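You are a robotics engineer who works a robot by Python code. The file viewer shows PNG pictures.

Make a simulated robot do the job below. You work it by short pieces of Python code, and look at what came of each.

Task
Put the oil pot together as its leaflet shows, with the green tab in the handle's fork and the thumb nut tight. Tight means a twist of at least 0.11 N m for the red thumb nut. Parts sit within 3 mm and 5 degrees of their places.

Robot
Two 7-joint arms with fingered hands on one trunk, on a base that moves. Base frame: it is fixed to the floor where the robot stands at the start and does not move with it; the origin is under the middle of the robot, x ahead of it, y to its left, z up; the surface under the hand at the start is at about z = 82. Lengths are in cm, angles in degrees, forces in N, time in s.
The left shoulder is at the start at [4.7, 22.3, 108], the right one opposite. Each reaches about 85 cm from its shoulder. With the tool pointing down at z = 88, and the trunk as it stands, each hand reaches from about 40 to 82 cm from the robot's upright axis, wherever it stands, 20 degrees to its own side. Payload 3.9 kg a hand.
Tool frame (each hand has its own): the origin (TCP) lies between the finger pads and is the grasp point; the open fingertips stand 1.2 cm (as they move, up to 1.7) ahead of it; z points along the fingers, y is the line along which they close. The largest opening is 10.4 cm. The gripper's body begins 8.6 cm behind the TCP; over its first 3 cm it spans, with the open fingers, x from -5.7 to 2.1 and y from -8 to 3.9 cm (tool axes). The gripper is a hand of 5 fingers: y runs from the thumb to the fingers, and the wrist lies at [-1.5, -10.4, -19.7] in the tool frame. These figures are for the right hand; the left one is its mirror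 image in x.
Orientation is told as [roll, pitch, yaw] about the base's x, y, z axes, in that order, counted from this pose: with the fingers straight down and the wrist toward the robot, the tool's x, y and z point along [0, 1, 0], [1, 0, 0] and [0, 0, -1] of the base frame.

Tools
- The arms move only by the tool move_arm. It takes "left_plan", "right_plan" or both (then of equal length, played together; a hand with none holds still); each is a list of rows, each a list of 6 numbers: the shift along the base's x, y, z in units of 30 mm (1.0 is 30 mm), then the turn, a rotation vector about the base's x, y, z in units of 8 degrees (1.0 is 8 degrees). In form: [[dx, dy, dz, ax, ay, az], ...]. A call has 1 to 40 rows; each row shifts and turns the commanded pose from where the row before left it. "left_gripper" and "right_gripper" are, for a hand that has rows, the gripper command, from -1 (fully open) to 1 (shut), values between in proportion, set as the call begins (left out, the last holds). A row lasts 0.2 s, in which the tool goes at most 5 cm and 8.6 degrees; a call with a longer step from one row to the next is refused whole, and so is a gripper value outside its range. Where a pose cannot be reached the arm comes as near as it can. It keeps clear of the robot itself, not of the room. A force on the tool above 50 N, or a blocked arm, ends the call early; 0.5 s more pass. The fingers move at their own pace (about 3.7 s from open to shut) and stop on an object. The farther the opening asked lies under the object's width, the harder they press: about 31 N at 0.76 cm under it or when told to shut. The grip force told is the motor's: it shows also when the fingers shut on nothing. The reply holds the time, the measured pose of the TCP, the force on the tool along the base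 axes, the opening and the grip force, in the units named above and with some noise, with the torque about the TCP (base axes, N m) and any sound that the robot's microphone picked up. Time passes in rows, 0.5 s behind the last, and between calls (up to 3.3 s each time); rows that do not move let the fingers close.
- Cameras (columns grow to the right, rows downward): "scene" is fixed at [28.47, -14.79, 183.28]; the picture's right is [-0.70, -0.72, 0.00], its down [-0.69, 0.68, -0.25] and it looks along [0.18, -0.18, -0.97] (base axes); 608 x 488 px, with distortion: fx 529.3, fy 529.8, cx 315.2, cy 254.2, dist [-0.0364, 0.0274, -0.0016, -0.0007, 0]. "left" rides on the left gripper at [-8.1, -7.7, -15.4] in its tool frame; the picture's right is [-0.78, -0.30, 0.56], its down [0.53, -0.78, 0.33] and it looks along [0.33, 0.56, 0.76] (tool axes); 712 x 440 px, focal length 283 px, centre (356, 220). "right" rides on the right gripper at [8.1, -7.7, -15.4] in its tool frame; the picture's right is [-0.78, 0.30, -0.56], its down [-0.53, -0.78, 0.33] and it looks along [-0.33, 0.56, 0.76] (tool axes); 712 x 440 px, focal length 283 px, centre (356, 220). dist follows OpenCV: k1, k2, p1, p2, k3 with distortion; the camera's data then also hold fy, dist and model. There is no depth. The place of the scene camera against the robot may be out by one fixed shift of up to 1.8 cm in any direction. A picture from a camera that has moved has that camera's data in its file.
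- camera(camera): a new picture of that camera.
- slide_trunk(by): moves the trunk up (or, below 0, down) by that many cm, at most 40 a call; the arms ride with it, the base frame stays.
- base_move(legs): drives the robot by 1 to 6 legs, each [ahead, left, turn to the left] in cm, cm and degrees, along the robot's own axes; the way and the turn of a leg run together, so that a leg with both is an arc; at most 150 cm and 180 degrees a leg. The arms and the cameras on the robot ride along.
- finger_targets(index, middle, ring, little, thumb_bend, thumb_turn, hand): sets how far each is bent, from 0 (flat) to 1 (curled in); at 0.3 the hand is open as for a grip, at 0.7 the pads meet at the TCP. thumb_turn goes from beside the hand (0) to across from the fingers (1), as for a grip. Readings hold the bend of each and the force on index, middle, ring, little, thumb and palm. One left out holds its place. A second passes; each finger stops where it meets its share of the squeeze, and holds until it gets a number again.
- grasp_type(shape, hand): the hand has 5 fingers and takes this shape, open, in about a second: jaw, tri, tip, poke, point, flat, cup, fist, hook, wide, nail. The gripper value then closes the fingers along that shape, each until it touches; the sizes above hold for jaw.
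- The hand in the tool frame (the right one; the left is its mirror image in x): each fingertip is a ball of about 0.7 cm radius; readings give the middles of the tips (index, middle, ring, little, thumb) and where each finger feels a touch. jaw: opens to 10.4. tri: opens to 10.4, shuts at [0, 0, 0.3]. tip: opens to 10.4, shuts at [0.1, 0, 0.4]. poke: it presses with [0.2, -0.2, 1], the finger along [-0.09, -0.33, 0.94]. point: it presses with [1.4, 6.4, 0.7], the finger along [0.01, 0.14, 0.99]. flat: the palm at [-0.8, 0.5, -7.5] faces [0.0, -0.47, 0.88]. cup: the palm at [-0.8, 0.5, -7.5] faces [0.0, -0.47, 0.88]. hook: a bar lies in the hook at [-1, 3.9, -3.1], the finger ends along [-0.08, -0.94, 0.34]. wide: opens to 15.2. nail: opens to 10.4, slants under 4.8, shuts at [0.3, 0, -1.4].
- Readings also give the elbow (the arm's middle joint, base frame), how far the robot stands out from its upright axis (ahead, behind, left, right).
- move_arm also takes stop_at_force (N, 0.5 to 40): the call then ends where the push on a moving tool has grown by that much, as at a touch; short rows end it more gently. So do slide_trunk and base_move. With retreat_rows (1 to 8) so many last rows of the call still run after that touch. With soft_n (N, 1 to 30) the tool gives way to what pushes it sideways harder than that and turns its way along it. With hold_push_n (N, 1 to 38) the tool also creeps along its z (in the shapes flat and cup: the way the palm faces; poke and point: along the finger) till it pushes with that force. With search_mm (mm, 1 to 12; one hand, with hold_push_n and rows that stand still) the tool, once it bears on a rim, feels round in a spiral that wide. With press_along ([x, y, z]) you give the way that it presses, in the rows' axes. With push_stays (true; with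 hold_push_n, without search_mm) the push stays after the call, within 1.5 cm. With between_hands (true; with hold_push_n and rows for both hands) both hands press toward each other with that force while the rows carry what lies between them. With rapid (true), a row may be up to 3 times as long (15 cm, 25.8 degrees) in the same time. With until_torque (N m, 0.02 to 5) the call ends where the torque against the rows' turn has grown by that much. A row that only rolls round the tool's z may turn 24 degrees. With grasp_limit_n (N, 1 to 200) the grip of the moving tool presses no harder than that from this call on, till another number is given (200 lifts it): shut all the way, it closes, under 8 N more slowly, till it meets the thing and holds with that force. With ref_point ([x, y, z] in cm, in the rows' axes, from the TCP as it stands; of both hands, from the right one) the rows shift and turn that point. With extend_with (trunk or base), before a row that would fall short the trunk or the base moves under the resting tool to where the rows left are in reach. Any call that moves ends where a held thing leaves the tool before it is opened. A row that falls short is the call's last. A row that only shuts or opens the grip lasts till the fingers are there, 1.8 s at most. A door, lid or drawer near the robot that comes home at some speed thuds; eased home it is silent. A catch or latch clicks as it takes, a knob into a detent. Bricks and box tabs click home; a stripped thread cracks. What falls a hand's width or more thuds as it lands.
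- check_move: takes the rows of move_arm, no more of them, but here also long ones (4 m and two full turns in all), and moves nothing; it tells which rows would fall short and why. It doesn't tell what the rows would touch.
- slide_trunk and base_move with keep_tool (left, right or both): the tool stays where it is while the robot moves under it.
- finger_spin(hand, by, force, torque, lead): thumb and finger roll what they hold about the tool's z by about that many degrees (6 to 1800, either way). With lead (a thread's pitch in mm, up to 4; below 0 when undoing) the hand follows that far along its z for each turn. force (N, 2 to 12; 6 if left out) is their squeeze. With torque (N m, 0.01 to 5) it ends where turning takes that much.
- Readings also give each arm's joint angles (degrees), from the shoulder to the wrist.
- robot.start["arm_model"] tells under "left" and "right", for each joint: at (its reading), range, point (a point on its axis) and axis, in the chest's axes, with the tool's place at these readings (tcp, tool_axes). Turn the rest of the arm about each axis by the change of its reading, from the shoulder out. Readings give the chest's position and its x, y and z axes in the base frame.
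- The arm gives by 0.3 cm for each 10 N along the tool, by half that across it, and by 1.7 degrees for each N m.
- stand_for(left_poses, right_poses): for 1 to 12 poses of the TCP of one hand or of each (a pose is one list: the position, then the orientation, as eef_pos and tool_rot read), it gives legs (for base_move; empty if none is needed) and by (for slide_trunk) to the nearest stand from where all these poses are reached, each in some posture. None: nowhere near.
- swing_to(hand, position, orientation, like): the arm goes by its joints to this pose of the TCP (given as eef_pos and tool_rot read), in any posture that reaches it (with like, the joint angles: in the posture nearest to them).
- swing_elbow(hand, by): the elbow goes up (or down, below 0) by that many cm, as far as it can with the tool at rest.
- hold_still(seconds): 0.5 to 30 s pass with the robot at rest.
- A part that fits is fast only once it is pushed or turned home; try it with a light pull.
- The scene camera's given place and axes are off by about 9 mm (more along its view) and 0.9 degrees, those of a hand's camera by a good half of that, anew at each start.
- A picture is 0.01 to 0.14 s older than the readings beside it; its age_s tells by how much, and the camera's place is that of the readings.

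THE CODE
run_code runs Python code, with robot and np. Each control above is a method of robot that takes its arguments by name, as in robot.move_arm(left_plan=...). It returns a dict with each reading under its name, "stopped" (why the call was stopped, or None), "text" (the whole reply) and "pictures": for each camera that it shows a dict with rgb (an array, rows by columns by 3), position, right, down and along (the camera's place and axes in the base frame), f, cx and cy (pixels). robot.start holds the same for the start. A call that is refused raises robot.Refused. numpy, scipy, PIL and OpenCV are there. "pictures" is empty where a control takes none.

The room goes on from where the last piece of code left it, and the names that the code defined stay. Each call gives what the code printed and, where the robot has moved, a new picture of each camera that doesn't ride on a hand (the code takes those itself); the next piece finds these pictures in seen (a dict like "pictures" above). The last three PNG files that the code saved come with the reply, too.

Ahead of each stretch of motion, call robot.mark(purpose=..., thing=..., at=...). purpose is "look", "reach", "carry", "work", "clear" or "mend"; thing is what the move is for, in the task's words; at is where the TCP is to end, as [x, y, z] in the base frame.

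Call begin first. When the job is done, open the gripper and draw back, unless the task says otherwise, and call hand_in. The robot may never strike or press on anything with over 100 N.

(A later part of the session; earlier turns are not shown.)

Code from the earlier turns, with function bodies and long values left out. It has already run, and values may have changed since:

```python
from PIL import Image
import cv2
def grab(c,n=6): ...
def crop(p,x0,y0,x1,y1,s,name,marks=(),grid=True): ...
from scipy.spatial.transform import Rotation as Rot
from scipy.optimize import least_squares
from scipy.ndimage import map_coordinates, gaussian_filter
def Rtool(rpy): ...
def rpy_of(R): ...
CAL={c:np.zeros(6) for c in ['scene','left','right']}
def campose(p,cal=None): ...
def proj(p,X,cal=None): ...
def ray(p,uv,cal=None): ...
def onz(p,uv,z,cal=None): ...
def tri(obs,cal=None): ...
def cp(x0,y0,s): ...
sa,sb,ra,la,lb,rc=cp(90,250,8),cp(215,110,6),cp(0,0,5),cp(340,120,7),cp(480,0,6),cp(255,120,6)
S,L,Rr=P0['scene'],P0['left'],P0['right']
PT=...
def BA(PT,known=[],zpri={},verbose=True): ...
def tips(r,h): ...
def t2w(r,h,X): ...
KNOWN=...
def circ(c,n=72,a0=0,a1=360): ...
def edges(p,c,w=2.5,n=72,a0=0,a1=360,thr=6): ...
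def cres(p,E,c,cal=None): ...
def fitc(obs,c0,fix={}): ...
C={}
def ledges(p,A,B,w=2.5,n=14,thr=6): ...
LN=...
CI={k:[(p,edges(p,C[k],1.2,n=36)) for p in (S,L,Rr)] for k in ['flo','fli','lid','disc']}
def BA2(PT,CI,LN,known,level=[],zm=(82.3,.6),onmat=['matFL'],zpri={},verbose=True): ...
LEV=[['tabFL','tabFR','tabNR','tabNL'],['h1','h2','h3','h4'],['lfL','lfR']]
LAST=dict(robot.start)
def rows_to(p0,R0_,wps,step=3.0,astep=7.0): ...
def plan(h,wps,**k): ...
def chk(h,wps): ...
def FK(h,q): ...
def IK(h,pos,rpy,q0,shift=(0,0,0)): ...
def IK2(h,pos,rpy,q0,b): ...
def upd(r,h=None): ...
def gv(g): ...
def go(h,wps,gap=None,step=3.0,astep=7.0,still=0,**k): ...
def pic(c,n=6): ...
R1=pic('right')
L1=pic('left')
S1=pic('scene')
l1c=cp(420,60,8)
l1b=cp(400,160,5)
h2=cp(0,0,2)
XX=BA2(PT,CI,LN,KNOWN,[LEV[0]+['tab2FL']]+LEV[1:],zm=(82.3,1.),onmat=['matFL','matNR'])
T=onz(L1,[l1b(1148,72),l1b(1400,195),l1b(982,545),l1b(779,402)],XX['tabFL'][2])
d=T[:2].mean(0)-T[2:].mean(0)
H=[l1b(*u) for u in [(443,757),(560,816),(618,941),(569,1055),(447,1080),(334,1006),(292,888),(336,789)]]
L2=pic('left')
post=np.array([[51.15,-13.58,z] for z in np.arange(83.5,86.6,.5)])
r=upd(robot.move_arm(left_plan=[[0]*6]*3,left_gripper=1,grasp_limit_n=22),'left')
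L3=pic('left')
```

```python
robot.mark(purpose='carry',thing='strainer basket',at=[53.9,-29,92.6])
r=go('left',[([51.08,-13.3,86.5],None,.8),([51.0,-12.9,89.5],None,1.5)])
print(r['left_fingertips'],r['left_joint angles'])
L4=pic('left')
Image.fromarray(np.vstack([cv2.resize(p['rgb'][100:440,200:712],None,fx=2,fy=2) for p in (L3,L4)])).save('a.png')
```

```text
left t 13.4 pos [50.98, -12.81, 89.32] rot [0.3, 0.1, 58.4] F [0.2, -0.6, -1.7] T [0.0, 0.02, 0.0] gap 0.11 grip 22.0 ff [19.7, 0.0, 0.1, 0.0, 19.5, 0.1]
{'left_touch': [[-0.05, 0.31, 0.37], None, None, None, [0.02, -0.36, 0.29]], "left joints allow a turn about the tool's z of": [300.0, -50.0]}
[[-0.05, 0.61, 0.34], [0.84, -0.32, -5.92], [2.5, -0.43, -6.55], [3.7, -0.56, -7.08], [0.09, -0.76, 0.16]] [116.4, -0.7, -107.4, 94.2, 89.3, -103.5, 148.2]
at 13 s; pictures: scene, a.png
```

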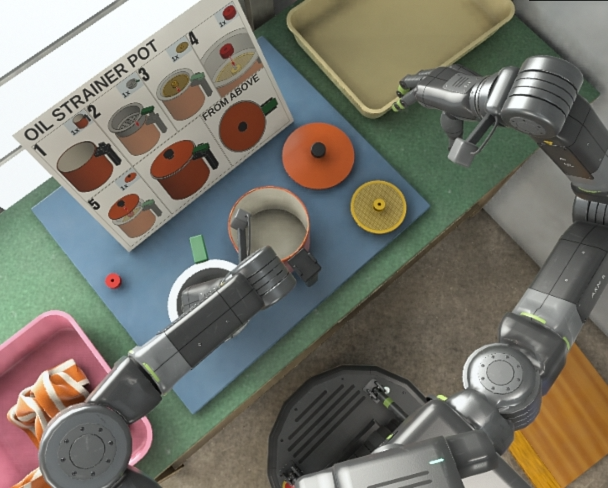

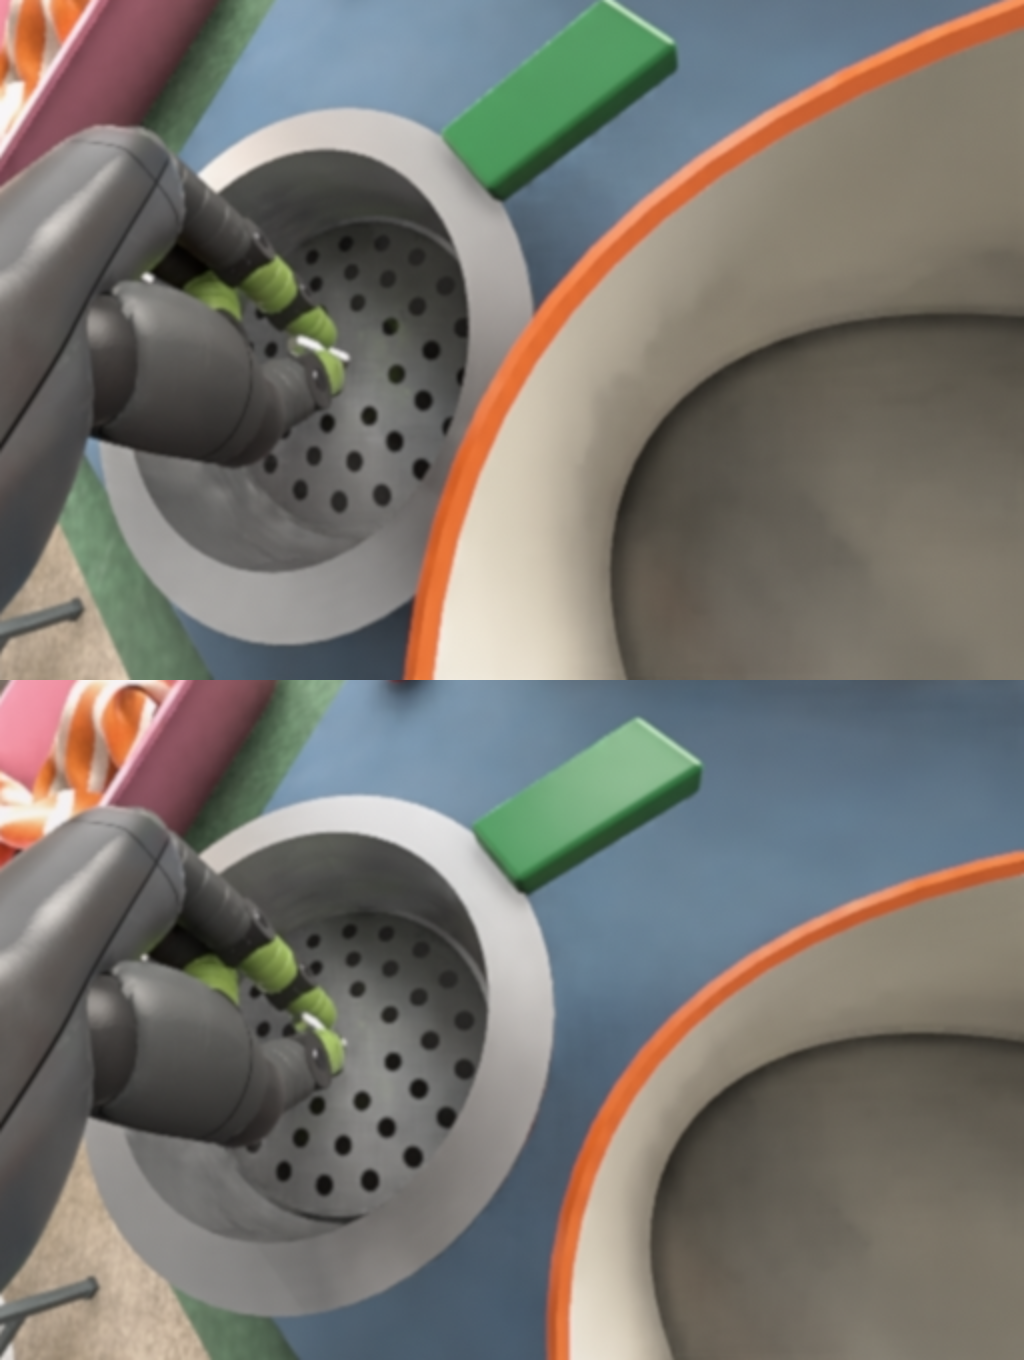

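```python
RO,RI=7.63,6.07
TAB=np.array([[12.38,1.13,.82],[12.38,-1.13,.82],[7.45,-1.13,.82],[7.45,1.13,.82]])
def bw(x,Xl): return x[:3]+np.atleast_2d(Xl)@(Rot.from_rotvec(np.radians([x[3],x[4],0]))*Rot.from_euler('z',x[5],degrees=True)).as_matrix().T
def edges3(p,X,w=2.5,thr=6):
    im=p['rgb'].astype(float); U=proj(p,X); T=np.roll(U,-1,0)-np.roll(U,1,0); T/=np.linalg.norm(T,axis=1)[:,None]; N=np.c_[T[:,1],-T[:,0]]
    out=[]; s=np.arange(-w-.5,w+.501,.1)
    for u,nn,tt in zip(U,N,T):
        if not(4<u[0]<im.shape[1]-5 and 4<u[1]<im.shape[0]-5): continue
        pr=0
        for o in(-.7,0,.7):
            q=u+s[:,None]*nn+o*tt
            pr=pr+np.stack([map_coordinates(im[...,k],[q[:,1],q[:,0]],order=1) for k in range(3)],1)/3
        g=np.linalg.norm(pr[10:]-pr[:-10],axis=1); g=gaussian_filter(g,3); i=g.argmax()
        if 1<i<len(g)-2 and g[i]>thr: out.append(u+s[i+5]*nn)
    return np.array(out).reshape(-1,2)
def curveres(p,E,X):
    U=proj(p,X); i=np.linalg.norm(E[:,None]-U[None],axis=2).argmin(1); T=U[(i+1)%len(U)]-U[i-1]; T/=np.linalg.norm(T,axis=1)[:,None]; D=E-U[i]
    return D[:,0]*T[:,1]-D[:,1]*T[:,0]
def fitpose(x0,pts,cur):
    def f(x):
        return np.concatenate([(proj(p,bw(x,Xl))-np.array(uv)).ravel() for p,Xl,uv in pts]+[curveres(p,np.array(E),bw(x,circ(c,240))) for p,c,E in cur if len(E)]+[(x-x0)*1e-3])
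    s=least_squares(f,np.array(x0,float),loss='soft_l1',f_scale=.5); return s.x,np.median(abs(s.fun))
def fitbasket(p,x0,tab,outer,inner,extra=[]):
    pts=[(p,TAB,tab)]
    x,e=fitpose(x0,pts,[(p,[0,0,0,RO],outer),(p,[0,0,0,RI],inner)])
    for it in range(2): x,e=fitpose(x,pts,[(q,c,edges3(q,bw(x,circ(c,60)),2)) for q in [p]+extra for c in ([0,0,0,RO],[0,0,0,RI])])
    print(x.round(2),e,(proj(p,bw(x,TAB))-tab).round(1).tolist()); return x
u3=cp(200,100,2); u4=lambda X,Y:u3(X,Y-680)
x3=fitbasket(L3,[51,-13.4,87.9,0,0,-25],[u3(606,-2),u3(676,44),u3(495,182),u3(444,131)],[u3(345,107),u3(280,645),u3(530,290)],[u3(325,148),u3(270,572),u3(468,320)])
x4=fitbasket(L4,[51,-13,91.5,0,0,-25],[u4(638,717),u4(701,765),u4(523,880),u4(474,827)],[u4(360,794),u4(270,1316),u4(554,1010)],[u4(340,832),u4(270,1241),u4(489,1010)])
print(Rtool(r['left_tool_rot']).T@np.r_[x4[3:5],0])
c0=np.array([53.9,-29,94.6,6.97])
for it in range(3): c0,e=fitc([(p,edges(p,c0,1.5)) for p in (S,L,Rr,R1)],c0)
print(c0,e)
print(fitc([(L4,[u4(548,1250),u4(600,1040),u4(750,922),u4(1000,854)]),(L3,[u3(405,660),u3(530,320),u3(750,122),u3(1000,2)])]+[(p,edges(p,c0,1.5,n=12)) for p in (S,Rr,R1)],c0))
```

```text
[ 5.112e+01 -1.345e+01  8.805e+01 -6.000e-02  2.670e+00 -2.494e+01] 0.32004138056147585 [[-0.2, 1.0], [-0.2, 0.6], [-2.8, 1.6], [-1.2, -0.2]]
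[ 51.47 -13.02  91.64   2.67   8.32 -26.98] 0.3754679728837187 [[-0.4, 0.5], [0.9, 0.5], [-2.6, -0.1], [-1.1, -1.3]]
[ 2.09053274e+00  8.48732945e+00 -3.86729861e-03]
[ 53.89709165 -28.91463649  94.69676387   6.96460593] 0.3271746898546977
(array([ 53.97398247, -28.87245843,  94.47436316,   6.94497177]), np.float64(0.45866112485881694))
at 13 s; pictures: none, as the robot has not moved
```

```python
L5=pic('left')
print(np.abs(L5['rgb'].astype(float)-L4['rgb'])[110:220,430:560].mean())
def green(p):
    im=p['rgb'].astype(int); m=(im[...,1]-im[...,0]>25)&(im[...,1]-im[...,2]>20); m[:,:420]=0; m[:90]=0; return np.argwhere(m).mean(0)
print(green(L4),green(L5))
TAB=np.array([[12.38,1.13,.82],[12.38,-1.13,.82],[7.55,-1.13,.82],[7.55,1.13,.82]])
Hc=(XX['h3']+XX['h4'])/2; print(np.degrees(np.arctan2(Hc[1]+28.92,Hc[0]-53.9)))
W=[([51,-12.7,96],[0,0,50]),([51.2,-13.5,100.5],[0,0,25]),([52,-19,100.8],[0,0,-30]),([53.9,-28.9,99.5],[0,0,-96])]
print(chk('left',W),len(plan('left',W,astep=6)))
```

```text
1.577086247086247
[161.06836518 493.27303609] [161.0673179  493.26226375]
178.0652374690101
every row is in reach
left fingertips at the last pose, as now bent (base frame): [[53.7, -29.6, 99.2], [54.8, -28.8, 105.5], [56.4, -28.8, 106.1], [57.6, -28.8, 106.7], [54.1, -28.2, 99.4]] 29
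at 13 s; pictures: scene
```

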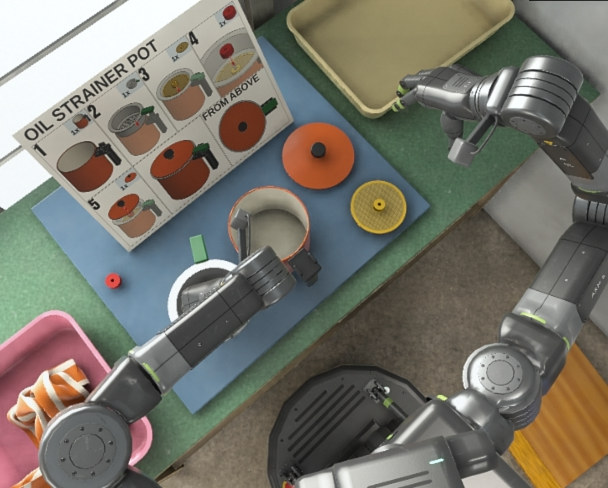

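```python
def tl_(yaw,ty=0,tx=0): return rpy_of(Rtool([0,0,yaw])@Rot.from_rotvec(np.radians([tx,ty,0])).as_matrix())
W=[([51,-12.6,96],tl_(50,-3),2.2),([51.2,-13.3,100.2],tl_(28,-6)),([52,-19,100.5],tl_(-30,-7)),([53.9,-28.9,99.2],tl_(-96.6,-7))]
r=go('left',W,astep=6.5)
print(r['left_fingertips'],r['left_joint angles'])
L6=pic('left');S6=pic('scene');R6=pic('right')
crop(L6,0,0,712,440,2,'a.png'); crop(S6,205,160,345,300,8,'b.png'); crop(R6,0,0,240,220,5,'c.png')
```

```text
left t 19.7 pos [53.93, -28.87, 99.17] rot [-7.3, 0.2, -96.7] F [0.1, -0.3, -1.1] T [-0.03, -0.04, -0.02] gap 0.12 grip 22.2 ff [20.8, 0.1, 0.0, 0.0, 20.7, 0.0]
{'left_touch': [[-0.04, 0.24, 0.32], None, None, None, [-0.11, -0.3, 0.31]], "left joints allow a turn about the tool's z of": [30.0, -100.0]}
[[-0.05, 0.61, 0.34], [0.84, -0.32, -5.92], [2.57, -0.46, -6.58], [3.7, -0.56, -7.08], [-0.05, -0.67, 0.25]] [104.6, -4.5, -79.3, 55.9, 116.8, -75.5, -33.8]
at 20 s; pictures: scene, a.png, b.png, c.png
```

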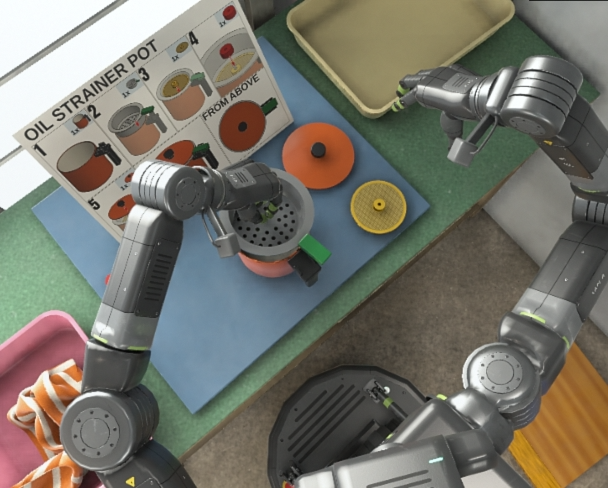

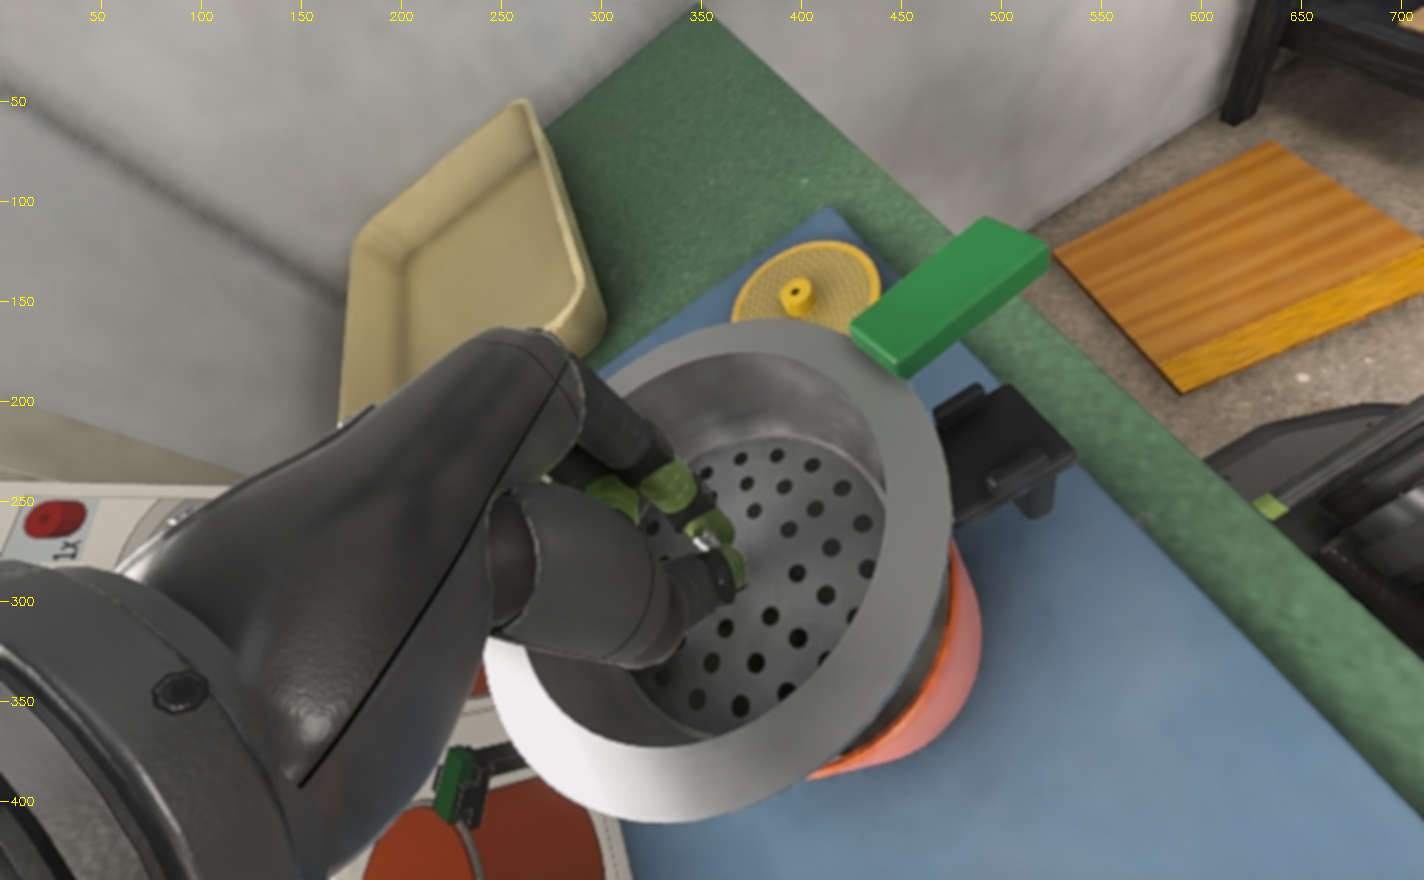

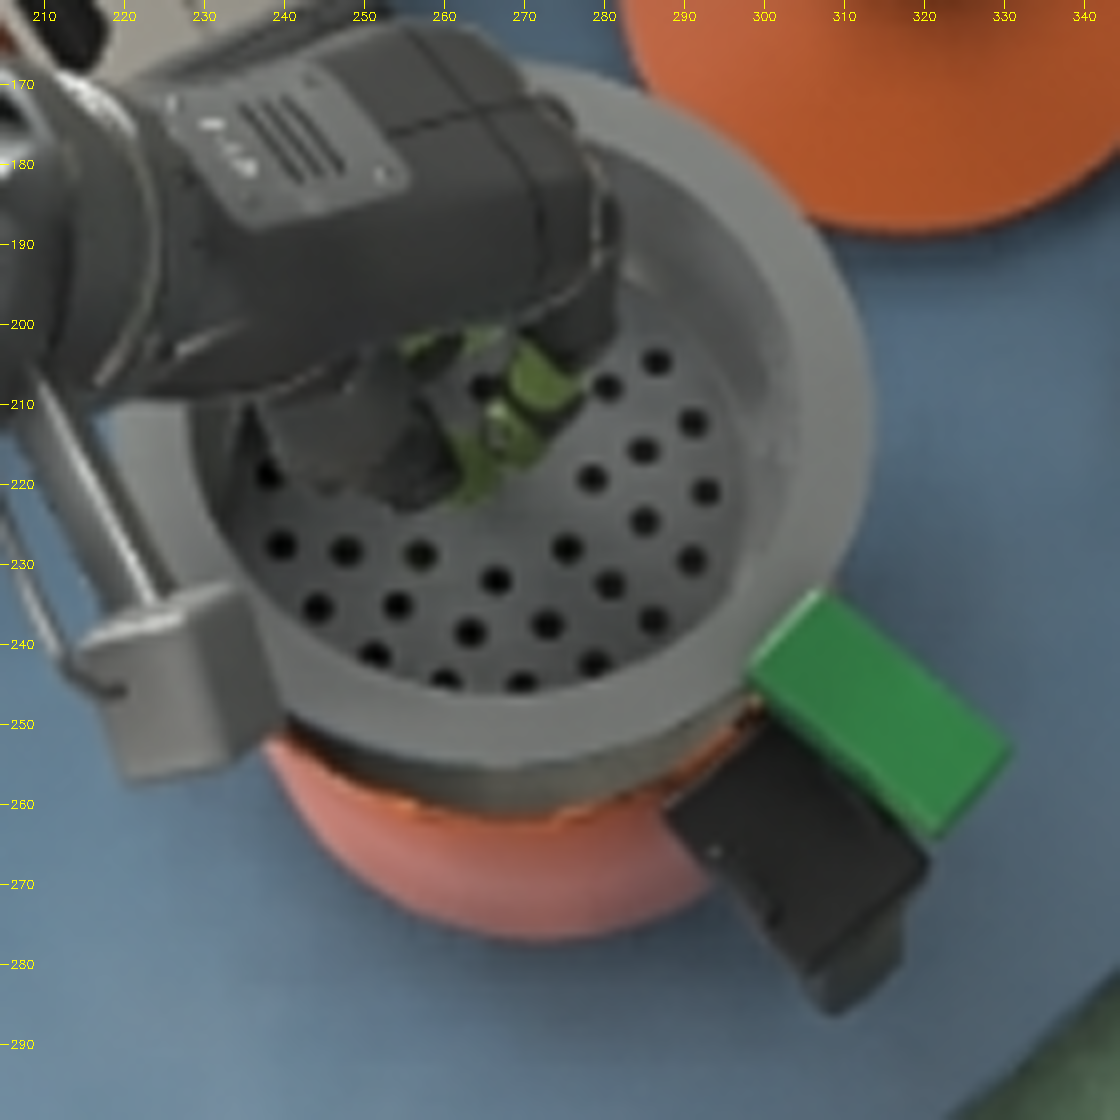

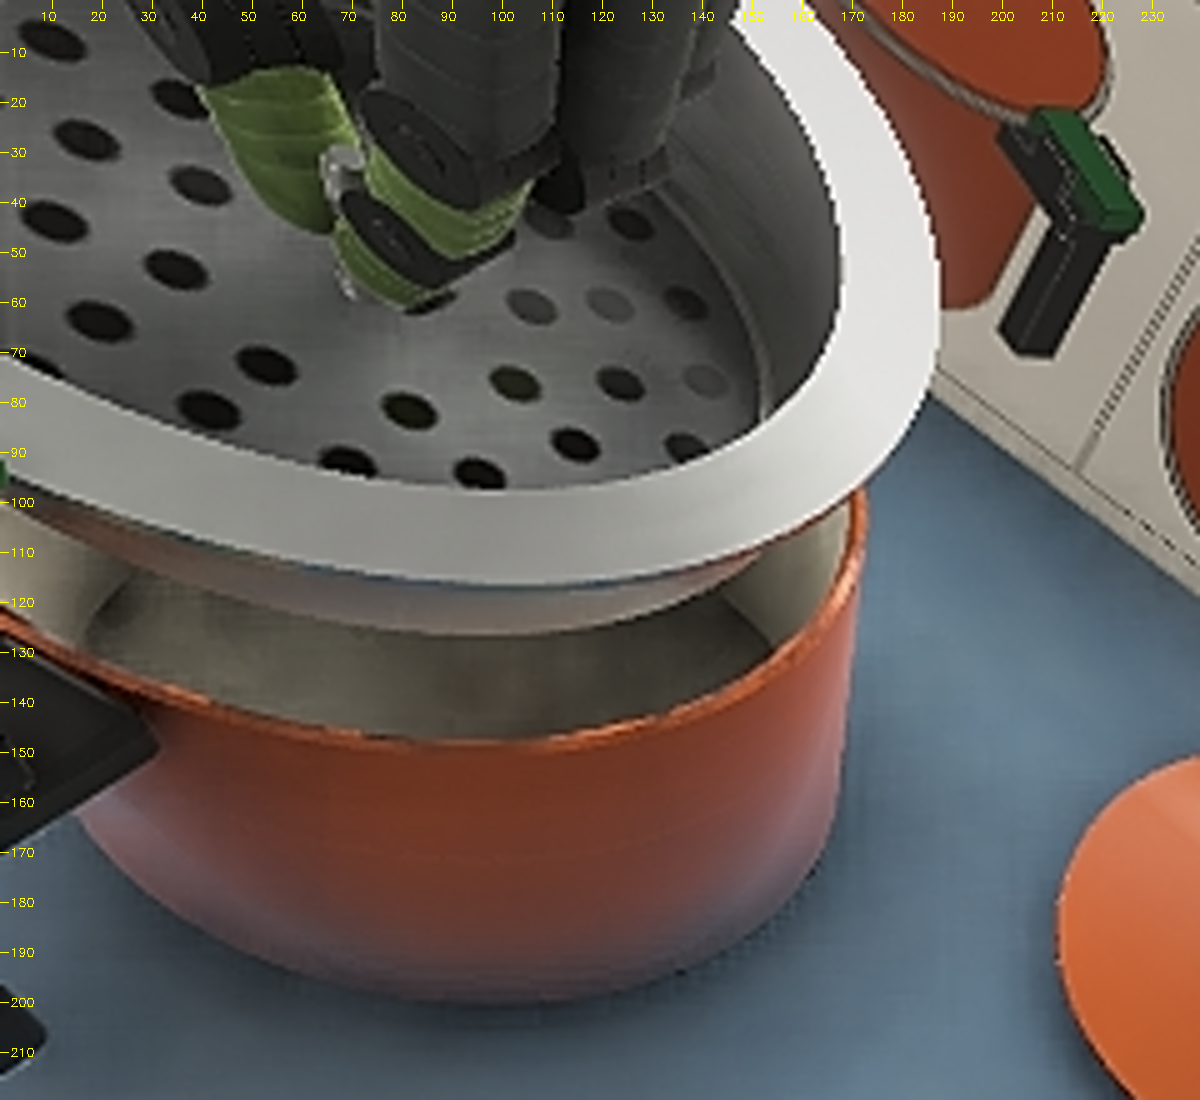

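```python
s6=cp(205,160,8)
PT['hub'].append((L6,h2(795,291.5))); PT['matNR'].append((L6,h2(828,207)))
XX=BA2(PT,CI,LN,KNOWN,[LEV[0]+['tab2FL']]+LEV[1:],zm=(82.3,1.),onmat=['matFL','matNR'],verbose=False)
print({k:v.round(2) for k,v in CAL.items()},XX['hub'],XX['matNR'],proj(L6,XX['hub'])-h2(795,291.5),proj(L6,XX['matNR'])-h2(828,207))
pts=[(L6,TAB,[h2(984,216),h2(1049,243),h2(901,367),h2(850,325)]),(S6,TAB,[s6(1014,748),s6(937,835),s6(745,668),s6(820,586)])]
x=np.array([53.9,-28.9,101.3,0,0,-173])
x,e=fitpose(x,pts,[(L6,[0,0,0,RO],[h2(780,318),h2(952,520),h2(665,823)]),(S6,[0,0,0,RO],[s6(876,410),s6(495,766),s6(113,420)]),(R6,[0,0,0,RO],[ra(940,280),ra(530,583)])])
for it in range(2): x,e=fitpose(x,pts,[(q,c,edges3(q,bw(x,circ(c,60)),2)) for q in [L6,S6,R6] for c in ([0,0,0,RO],[0,0,0,RI])])
print(x.round(2),e); x6=x
for q,pp in zip((L6,S6),pts): print(fitpose(x,[pp],[(q,c,edges3(q,bw(x,circ(c,60)),2)) for c in ([0,0,0,RO],[0,0,0,RI])]))
for it in range(3): c0,e=fitc([(p,edges(p,c0,1.5)) for p in (S,L,Rr,R1)],c0)
print(c0,e,[XX[k].round(2) for k in ('h1','h2','h3','h4')])
crop(L6,380,90,560,410,4,'a.png',[proj(L6,circ(c0)),proj(L6,[XX[k] for k in ('h1','h2','h3','h4')]),proj(L6,bw(x,circ([0,0,0,RO]))),proj(L6,bw(x,TAB))])
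print(fitc([(R6,[ra(480,635),ra(200,598),ra(700,597),ra(60,530)])],[53.9,-28.9,x[2]-4.8,6],{2:x[2]-4.8}))
```

```text
{'scene': array([ 0.71, -0.32,  1.68, -0.44, -0.05, -0.6 ]), 'left': array([ 0.03,  0.02, -0.09,  0.44,  0.23, -0.48]), 'right': array([-0.16,  0.01,  0.91,  0.21,  0.18,  0.03])} [ 44.58273275 -48.2002197   86.41670615] [ 37.96845153 -56.28010984  83.34865471] [[-0.40730724  0.13301804]] [[ 0.09629282 -0.00623368]]
[ 5.3640e+01 -2.9270e+01  1.0141e+02  4.3100e+00 -1.6000e-01 -1.7502e+02] 0.540938128508228
(array([  53.5827602 ,  -29.27848105,  101.46838979,    5.14520362,
         -1.08294203, -174.83072833]), np.float64(0.3434698201776174))
(array([ 5.37648737e+01, -2.93249420e+01,  1.01309748e+02,  5.51861475e+00,
        1.51013076e-02, -1.74190518e+02]), np.float64(0.28970274562743575))
[ 53.85326668 -28.88840757  94.74442377   6.95501671] 0.3061859638378499 [array([ 46.88, -26.97,  94.28]), array([ 46.76, -30.41,  94.33]), array([ 42.1 , -30.31,  94.3 ]), array([ 42.2 , -26.68,  94.27])]
(array([ 54.27621671, -28.65709696,  96.61342967,   6.39917538]), np.float64(0.049679164156977415))
at 20 s; pictures: a.png
```

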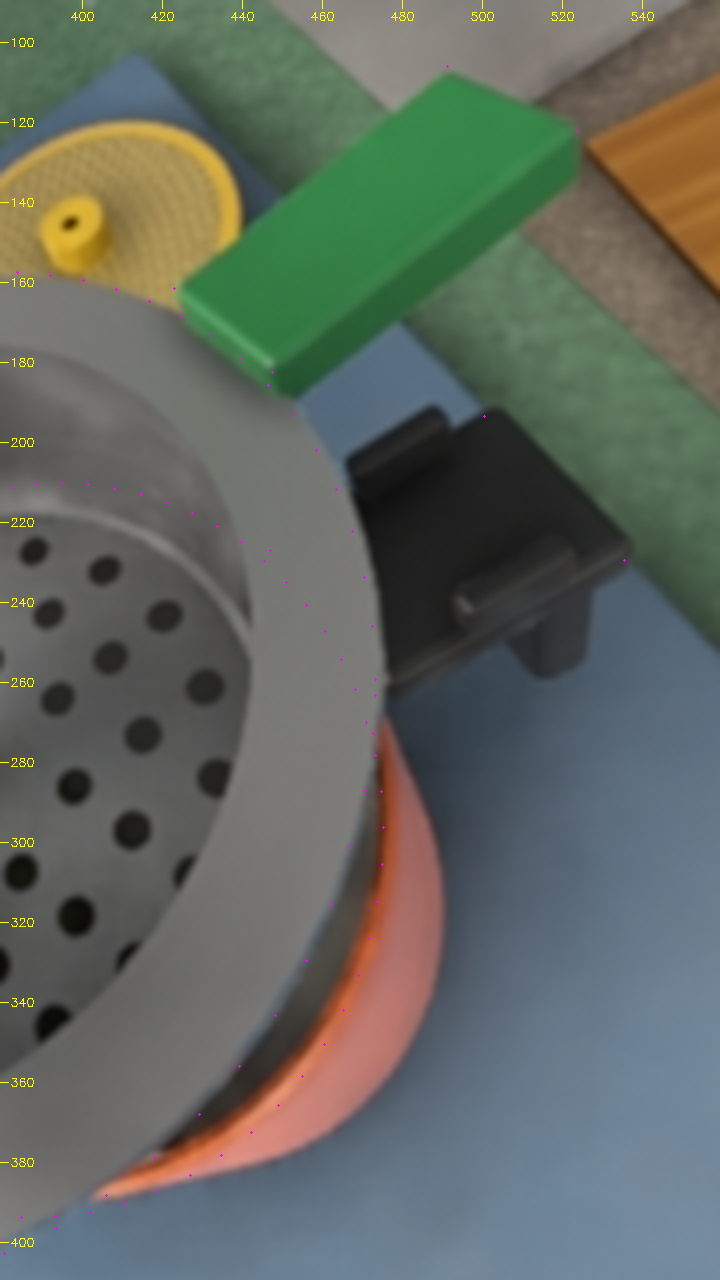

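```python
def Rb(x): return (Rot.from_rotvec(np.radians([x[3],x[4],0]))*Rot.from_euler('z',x[5],degrees=True)).as_matrix()
def handfor(h,x,xt):
    D=Rb(xt)@Rb(x).T
    return np.array(xt[:3])+D@(np.array(LAST[h+'_eef_pos'])-x[:3]), rpy_of(D@Rtool(LAST[h+'_tool_rot']))
x=np.array([53.64,-29.28,101.42,4.8,-.4,-174.8])
W=[(*handfor('left',x,[53.85,-28.89,100.5,0,0,-181.9]),.5),(*handfor('left',x,[53.85,-28.89,96.8,0,0,-181.9]),.6)]
print(W); print(chk('left',W))
r=go('left',W,astep=3.5,stop_at_force=5)
L7=pic('left');S7=pic('scene');R7=pic('right')
def carry(h,x,st0,st1):
    D=Rtool(st1[h+'_tool_rot'])@Rtool(st0[h+'_tool_rot']).T
    p=np.array(st1[h+'_eef_pos'])+D@(x[:3]-st0[h+'_eef_pos']); R=D@Rb(x); n=R[:,2]
    return np.r_[p,np.degrees([-n[1],n[0]]),np.degrees(np.arctan2(R[1,0],R[0,0]))]
x=carry('left',x,L6['st'],r); print(x)
crop(L7,380,70,600,270,5,'a.png',[proj(L7,bw(x,TAB)),proj(L7,bw(x,circ([0,0,0,RO])))]); crop(S7,205,160,345,300,8,'b.png',[proj(S7,bw(x,TAB)),proj(S7,bw(x,circ([0,0,0,RO])))])
```

```text
[(array([ 54.14929869, -28.70537433,  98.221616  ]), array([  -7.13691163,   -4.61388173, -103.8062859 ]), 0.5), (array([ 54.14929869, -28.70537433,  94.521616  ]), array([  -7.13691163,   -4.61388173, -103.8062859 ]), 0.6)]
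every row is in reach
left fingertips at the last pose, as now bent (base frame): [[53.8, -29.4, 94.3], [55.9, -28.5, 100.3], [57.5, -28.8, 100.8], [58.8, -28.8, 101.1], [54.2, -28.1, 94.3]]
left t 22.1 pos [54.11, -28.92, 94.59] rot [-6.9, -4.7, -104.0] F [-0.3, -1.2, -0.9] T [0.01, -0.01, 0.05] gap 0.12 grip 22.2 ff [21.8, 0.0, 0.1, 0.1, 19.9, 0.0]
{'left_touch': [[-0.11, 0.3, 0.29], None, None, None, [-0.13, -0.32, 0.32]], "left joints allow a turn about the tool's z of": [30.0, -100.0]}
[ 5.38018583e+01 -2.90981212e+01  9.68677229e+01 -1.40649559e-01
 -2.08304554e-01  1.77925768e+02]
at 22 s; pictures: scene, a.png, b.png
```

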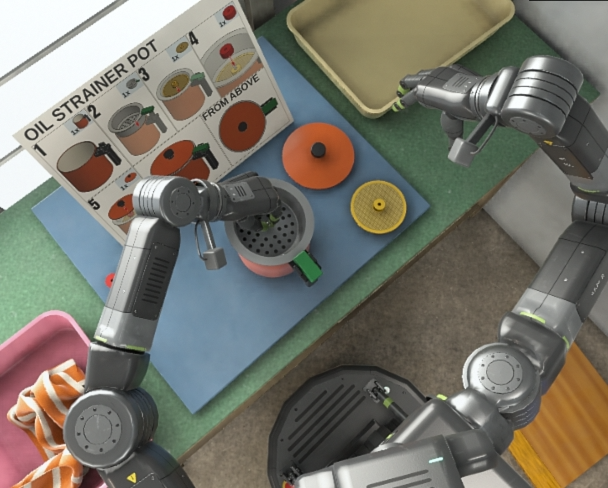

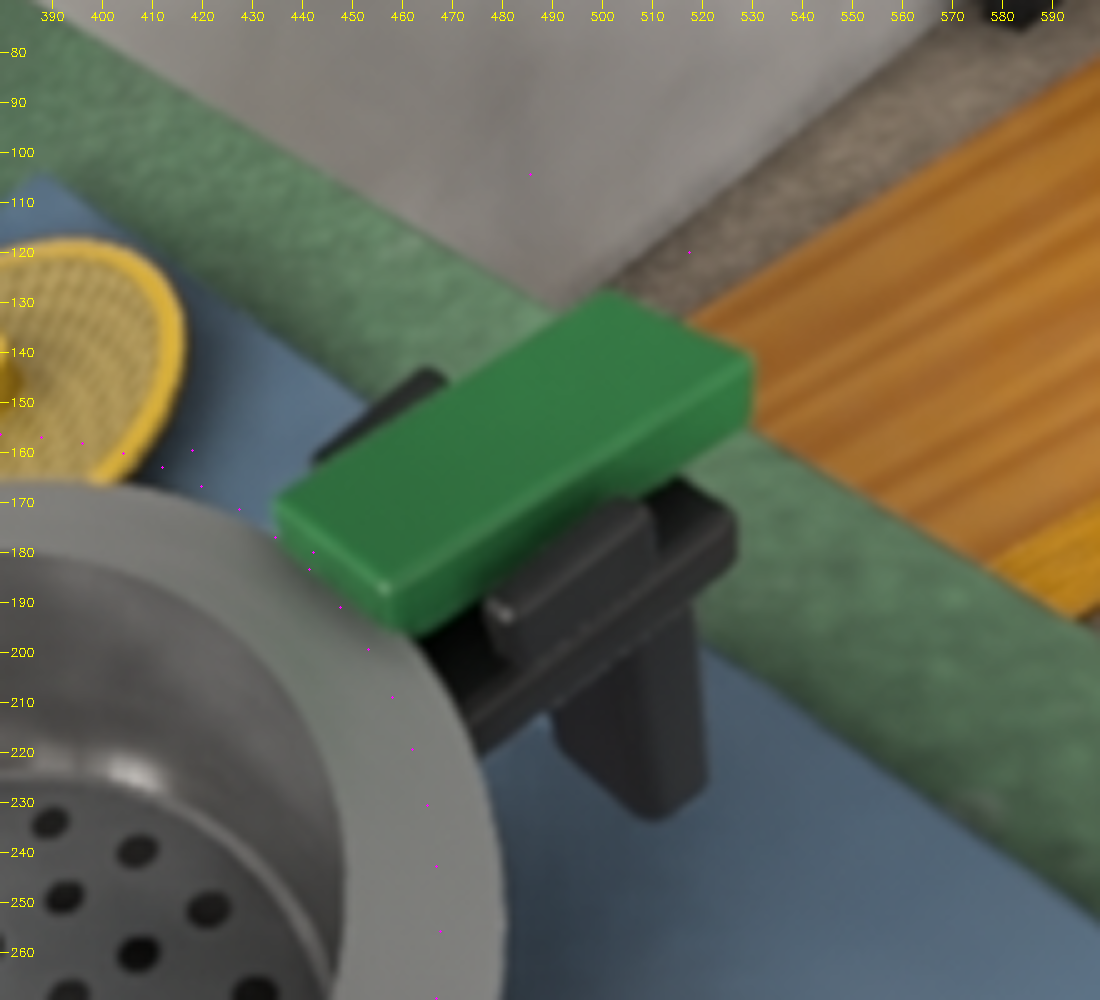

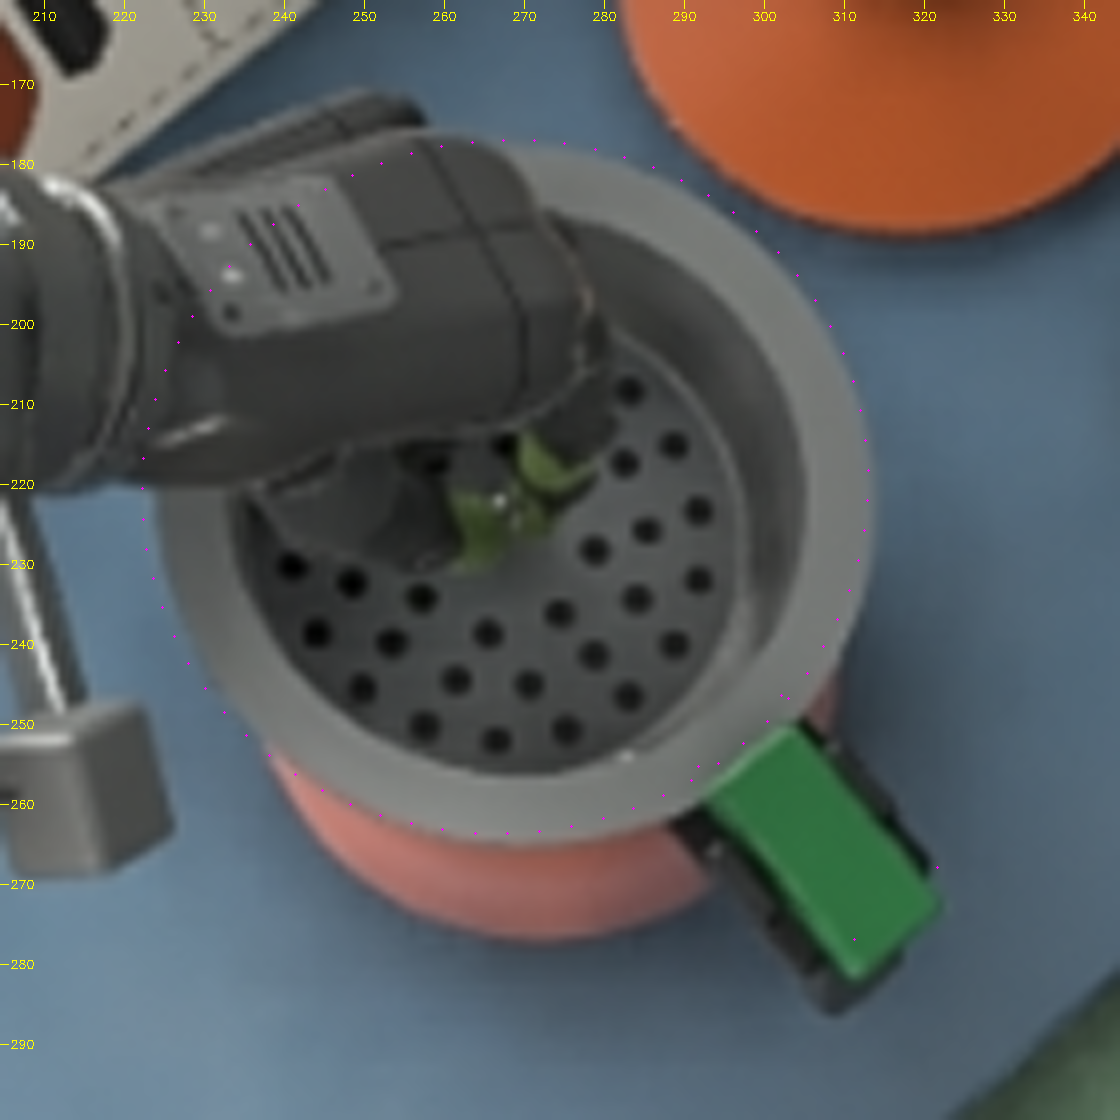

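```python
l7=cp(380,70,5)
pts=[(L7,TAB,[l7(607,287),l7(755,357),l7(385,590),l7(270,502)]),(S7,TAB,[s6(944,904),s6(857,982),s6(706,793),s6(791,722)])]
x,e=fitpose(x,pts,[(L7,[0,0,0,RO],[l7(30,478),l7(506,920)]),(S7,[0,0,0,RO],[s6(877,500),s6(520,845),s6(157,500),s6(560,147)])])
for it in range(3): x,e=fitpose(x,pts,[(q,c,edges3(q,bw(x,circ(c,60)),2.5)) for q in [L7,S7,R7] for c in ([0,0,0,RO],[0,0,0,RI])])
print(x.round(2).tolist(),e,bw(x,TAB).round(2)); x7=x
print('prong left inner end',tri([(L7,l7(499,607)),(Rr,ra(851,806)),(L,lb(586,987)),(L6,cp(380,90,4)(463,603))]))
print('prong right',tri([(Rr,ra(1013,910)),(L,lb(762,893)),(S,sb(564,862))]))
```

```text
[53.44, -29.2, 96.67, 3.54, -7.91, 175.26] 0.47007664163121876 [[ 41.01 -29.3   95.76]
 [ 41.19 -27.06  95.93]
 [ 45.96 -27.48  96.57]
 [ 45.78 -29.72  96.4 ]]
prong left inner end (array([ 45.02227354, -26.9193218 ,  95.91368299]), [array([-2.4, -1. ]), array([-0.9, -0.2]), array([0.4, 0.4]), array([0.2, 1.2])])
prong right (array([ 45.04278792, -30.20232585,  95.72798874]), [array([0.1, 0.1]), array([ 0.2, -0.2]), array([-0.2,  0.2])])
at 22 s; pictures: none, as the robot has not moved
```

```python
p=np.array(LAST['left_eef_pos'])
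rr=rpy_of(Rot.from_euler('z',1.5,degrees=True).as_matrix()@Rtool(LAST['left_tool_rot']))
r=go('left',[(p+[-.1,.03,-2.1],rr,.35)],stop_at_force=3.5,still=2)
L8=pic('left');S8=pic('scene');R8=pic('right')
x=np.array([53.85,-28.9,95.0,0,0,178])
for it in range(4): x,e=fitpose(x,[],[(q,c,edges3(q,bw(x,circ(c,60)),4-it*.7)) for q in [L8,S8,R8] for c in ([0,0,0,RO],[0,0,0,RI])])
print(x.round(2).tolist(),e)
crop(L8,230,90,560,430,3,'a.png',[proj(L8,bw(x,TAB)),proj(L8,bw(x,circ([0,0,0,RO])))]); crop(R8,0,0,240,220,4,'c.png')
```

```text
left t 24.1 pos [54.01, -28.9, 92.63] rot [-7.2, -4.6, -102.6] F [-1.1, -2.0, 0.6] T [-0.01, 0.04, 0.01] gap 0.12 grip 22.1 ff [22.3, 0.0, 0.0, 0.0, 19.3, 0.1]
{'left_mean force': [-1.35, -3.12, 0.52], 'left_touch': [[-0.03, 0.14, 0.4], None, None, None, [-0.02, -0.3, 0.34]], 'right_mean force': [0.29, 0.11, 0.17], "left joints allow a turn about the tool's z of": [30.0, -100.0]}
[53.81, -28.82, 94.93, -0.36, 0.98, -352.8] 0.4203555450099364
at 24 s; pictures: scene, a.png, c.png
```

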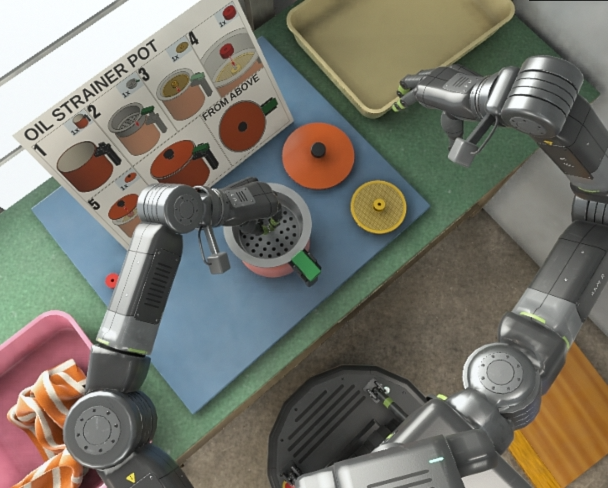

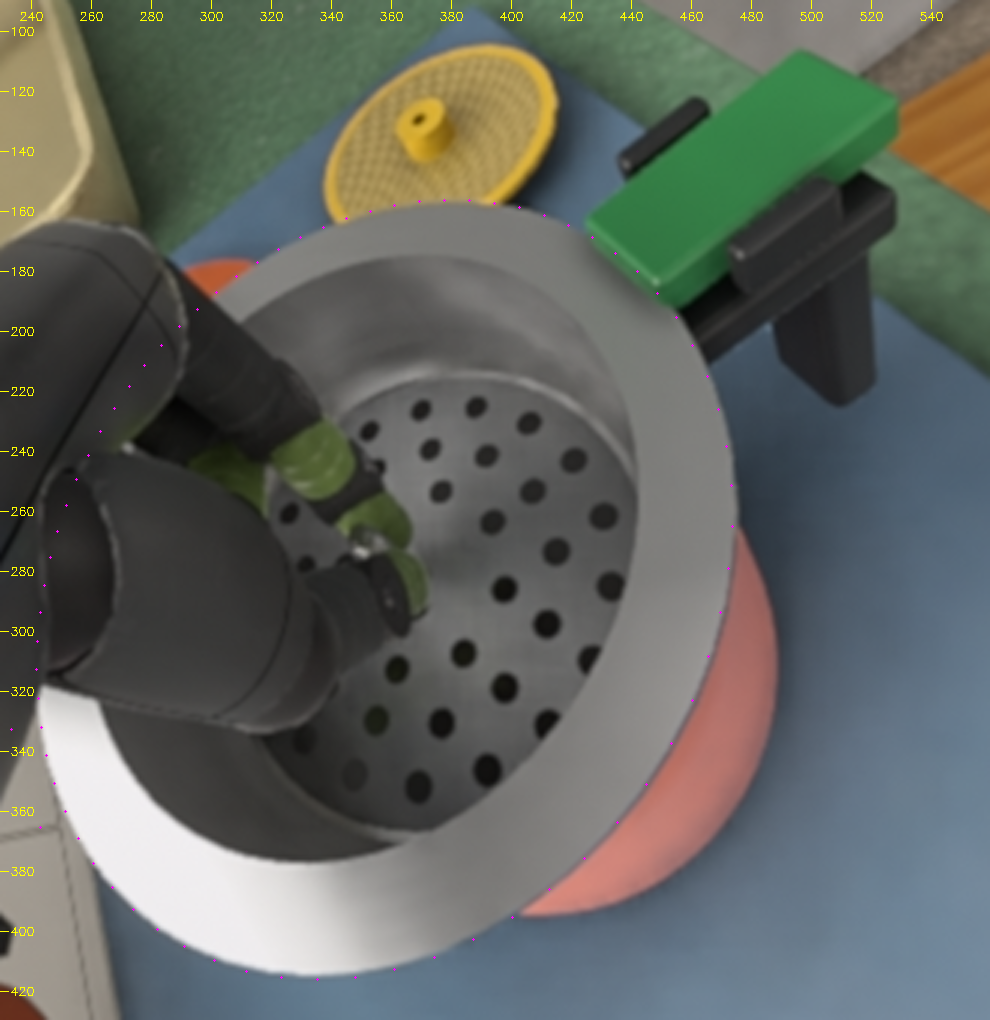

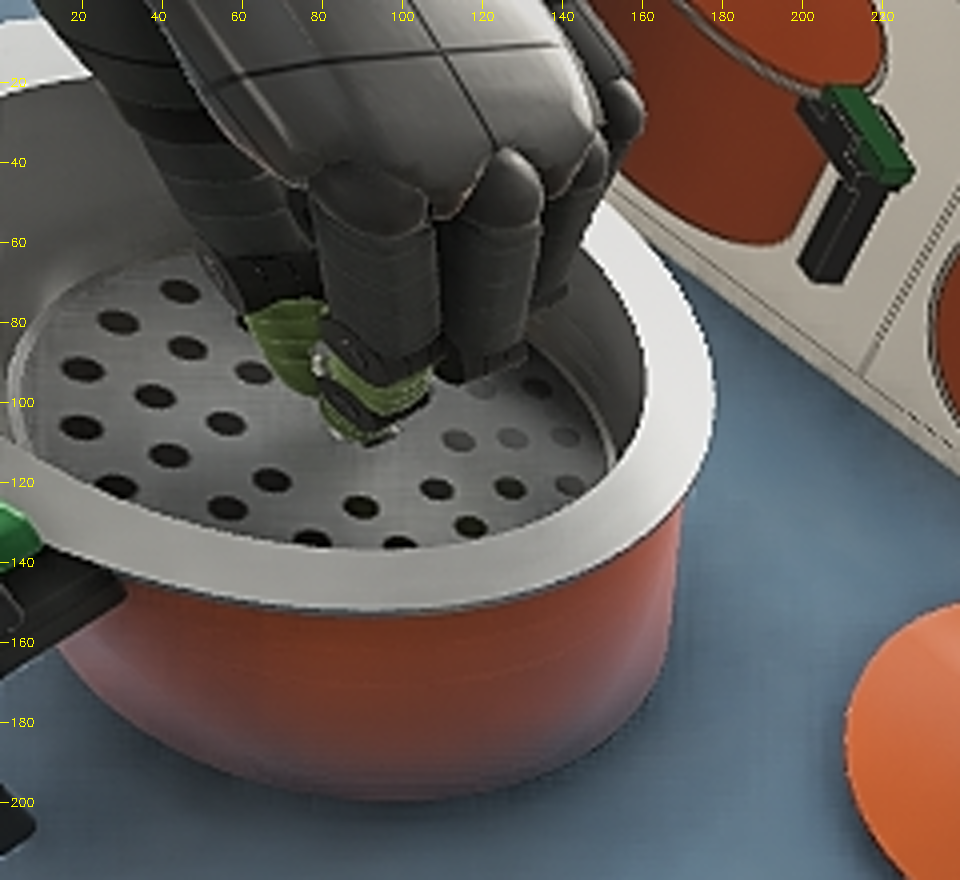

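```python
robot.mark(purpose='clear',thing='strainer basket',at=[54,-28.9,100])
p=np.array(LAST['left_eef_pos'])
rows=[[0]*6]*3+plan('left',[(p+[0,0,3],None,1.5),(p+[0.3,0.8,7.5],[-4,-3,-93],2.5)])
r=upd(robot.move_arm(left_plan=rows,left_gripper=gv(4.4)),'left')
L9=pic('left');S9=pic('scene')
robot.mark(purpose='reach',thing='red thumb nut',at=[68.85,-1.85,89])
r=go('left',[([60,-15,100],[0,0,-55]),([67,-3.5,94],[0,0,-30]),([68.85,-1.85,89],[0,0,-30],2)])
L10=pic('left');S10=pic('scene');R10=pic('right')
crop(L8,325,90,435,175,10,'a.png'); crop(R10,140,230,270,350,8,'b.png'); crop(R10,255,0,420,110,8,'c.png')
```

```text
left t 27.6 pos [54.26, -28.24, 100.01] rot [-3.7, -3.3, -92.9] F [-0.2, 0.3, 1.0] T [0.0, 0.0, 0.04] gap 4.42 grip 0.1 ff [0.0, 0.0, 0.1, 0.1, 0.1, 0.1]
{"left joints allow a turn about the tool's z of": [40.0, -100.0]}
left t 31.0 pos [68.71, -1.68, 88.82] rot [-0.1, 0.4, -29.8] F [0.4, 0.6, -0.3] T [-0.01, 0.04, 0.0] gap 4.42 grip 0.0 ff [0.0, 0.1, 0.0, 0.0, 0.0, 0.0]
{"left joints allow a turn about the tool's z of": [80.0, -130.0]}
at 31 s; pictures: scene, a.png, b.png, c.png
```

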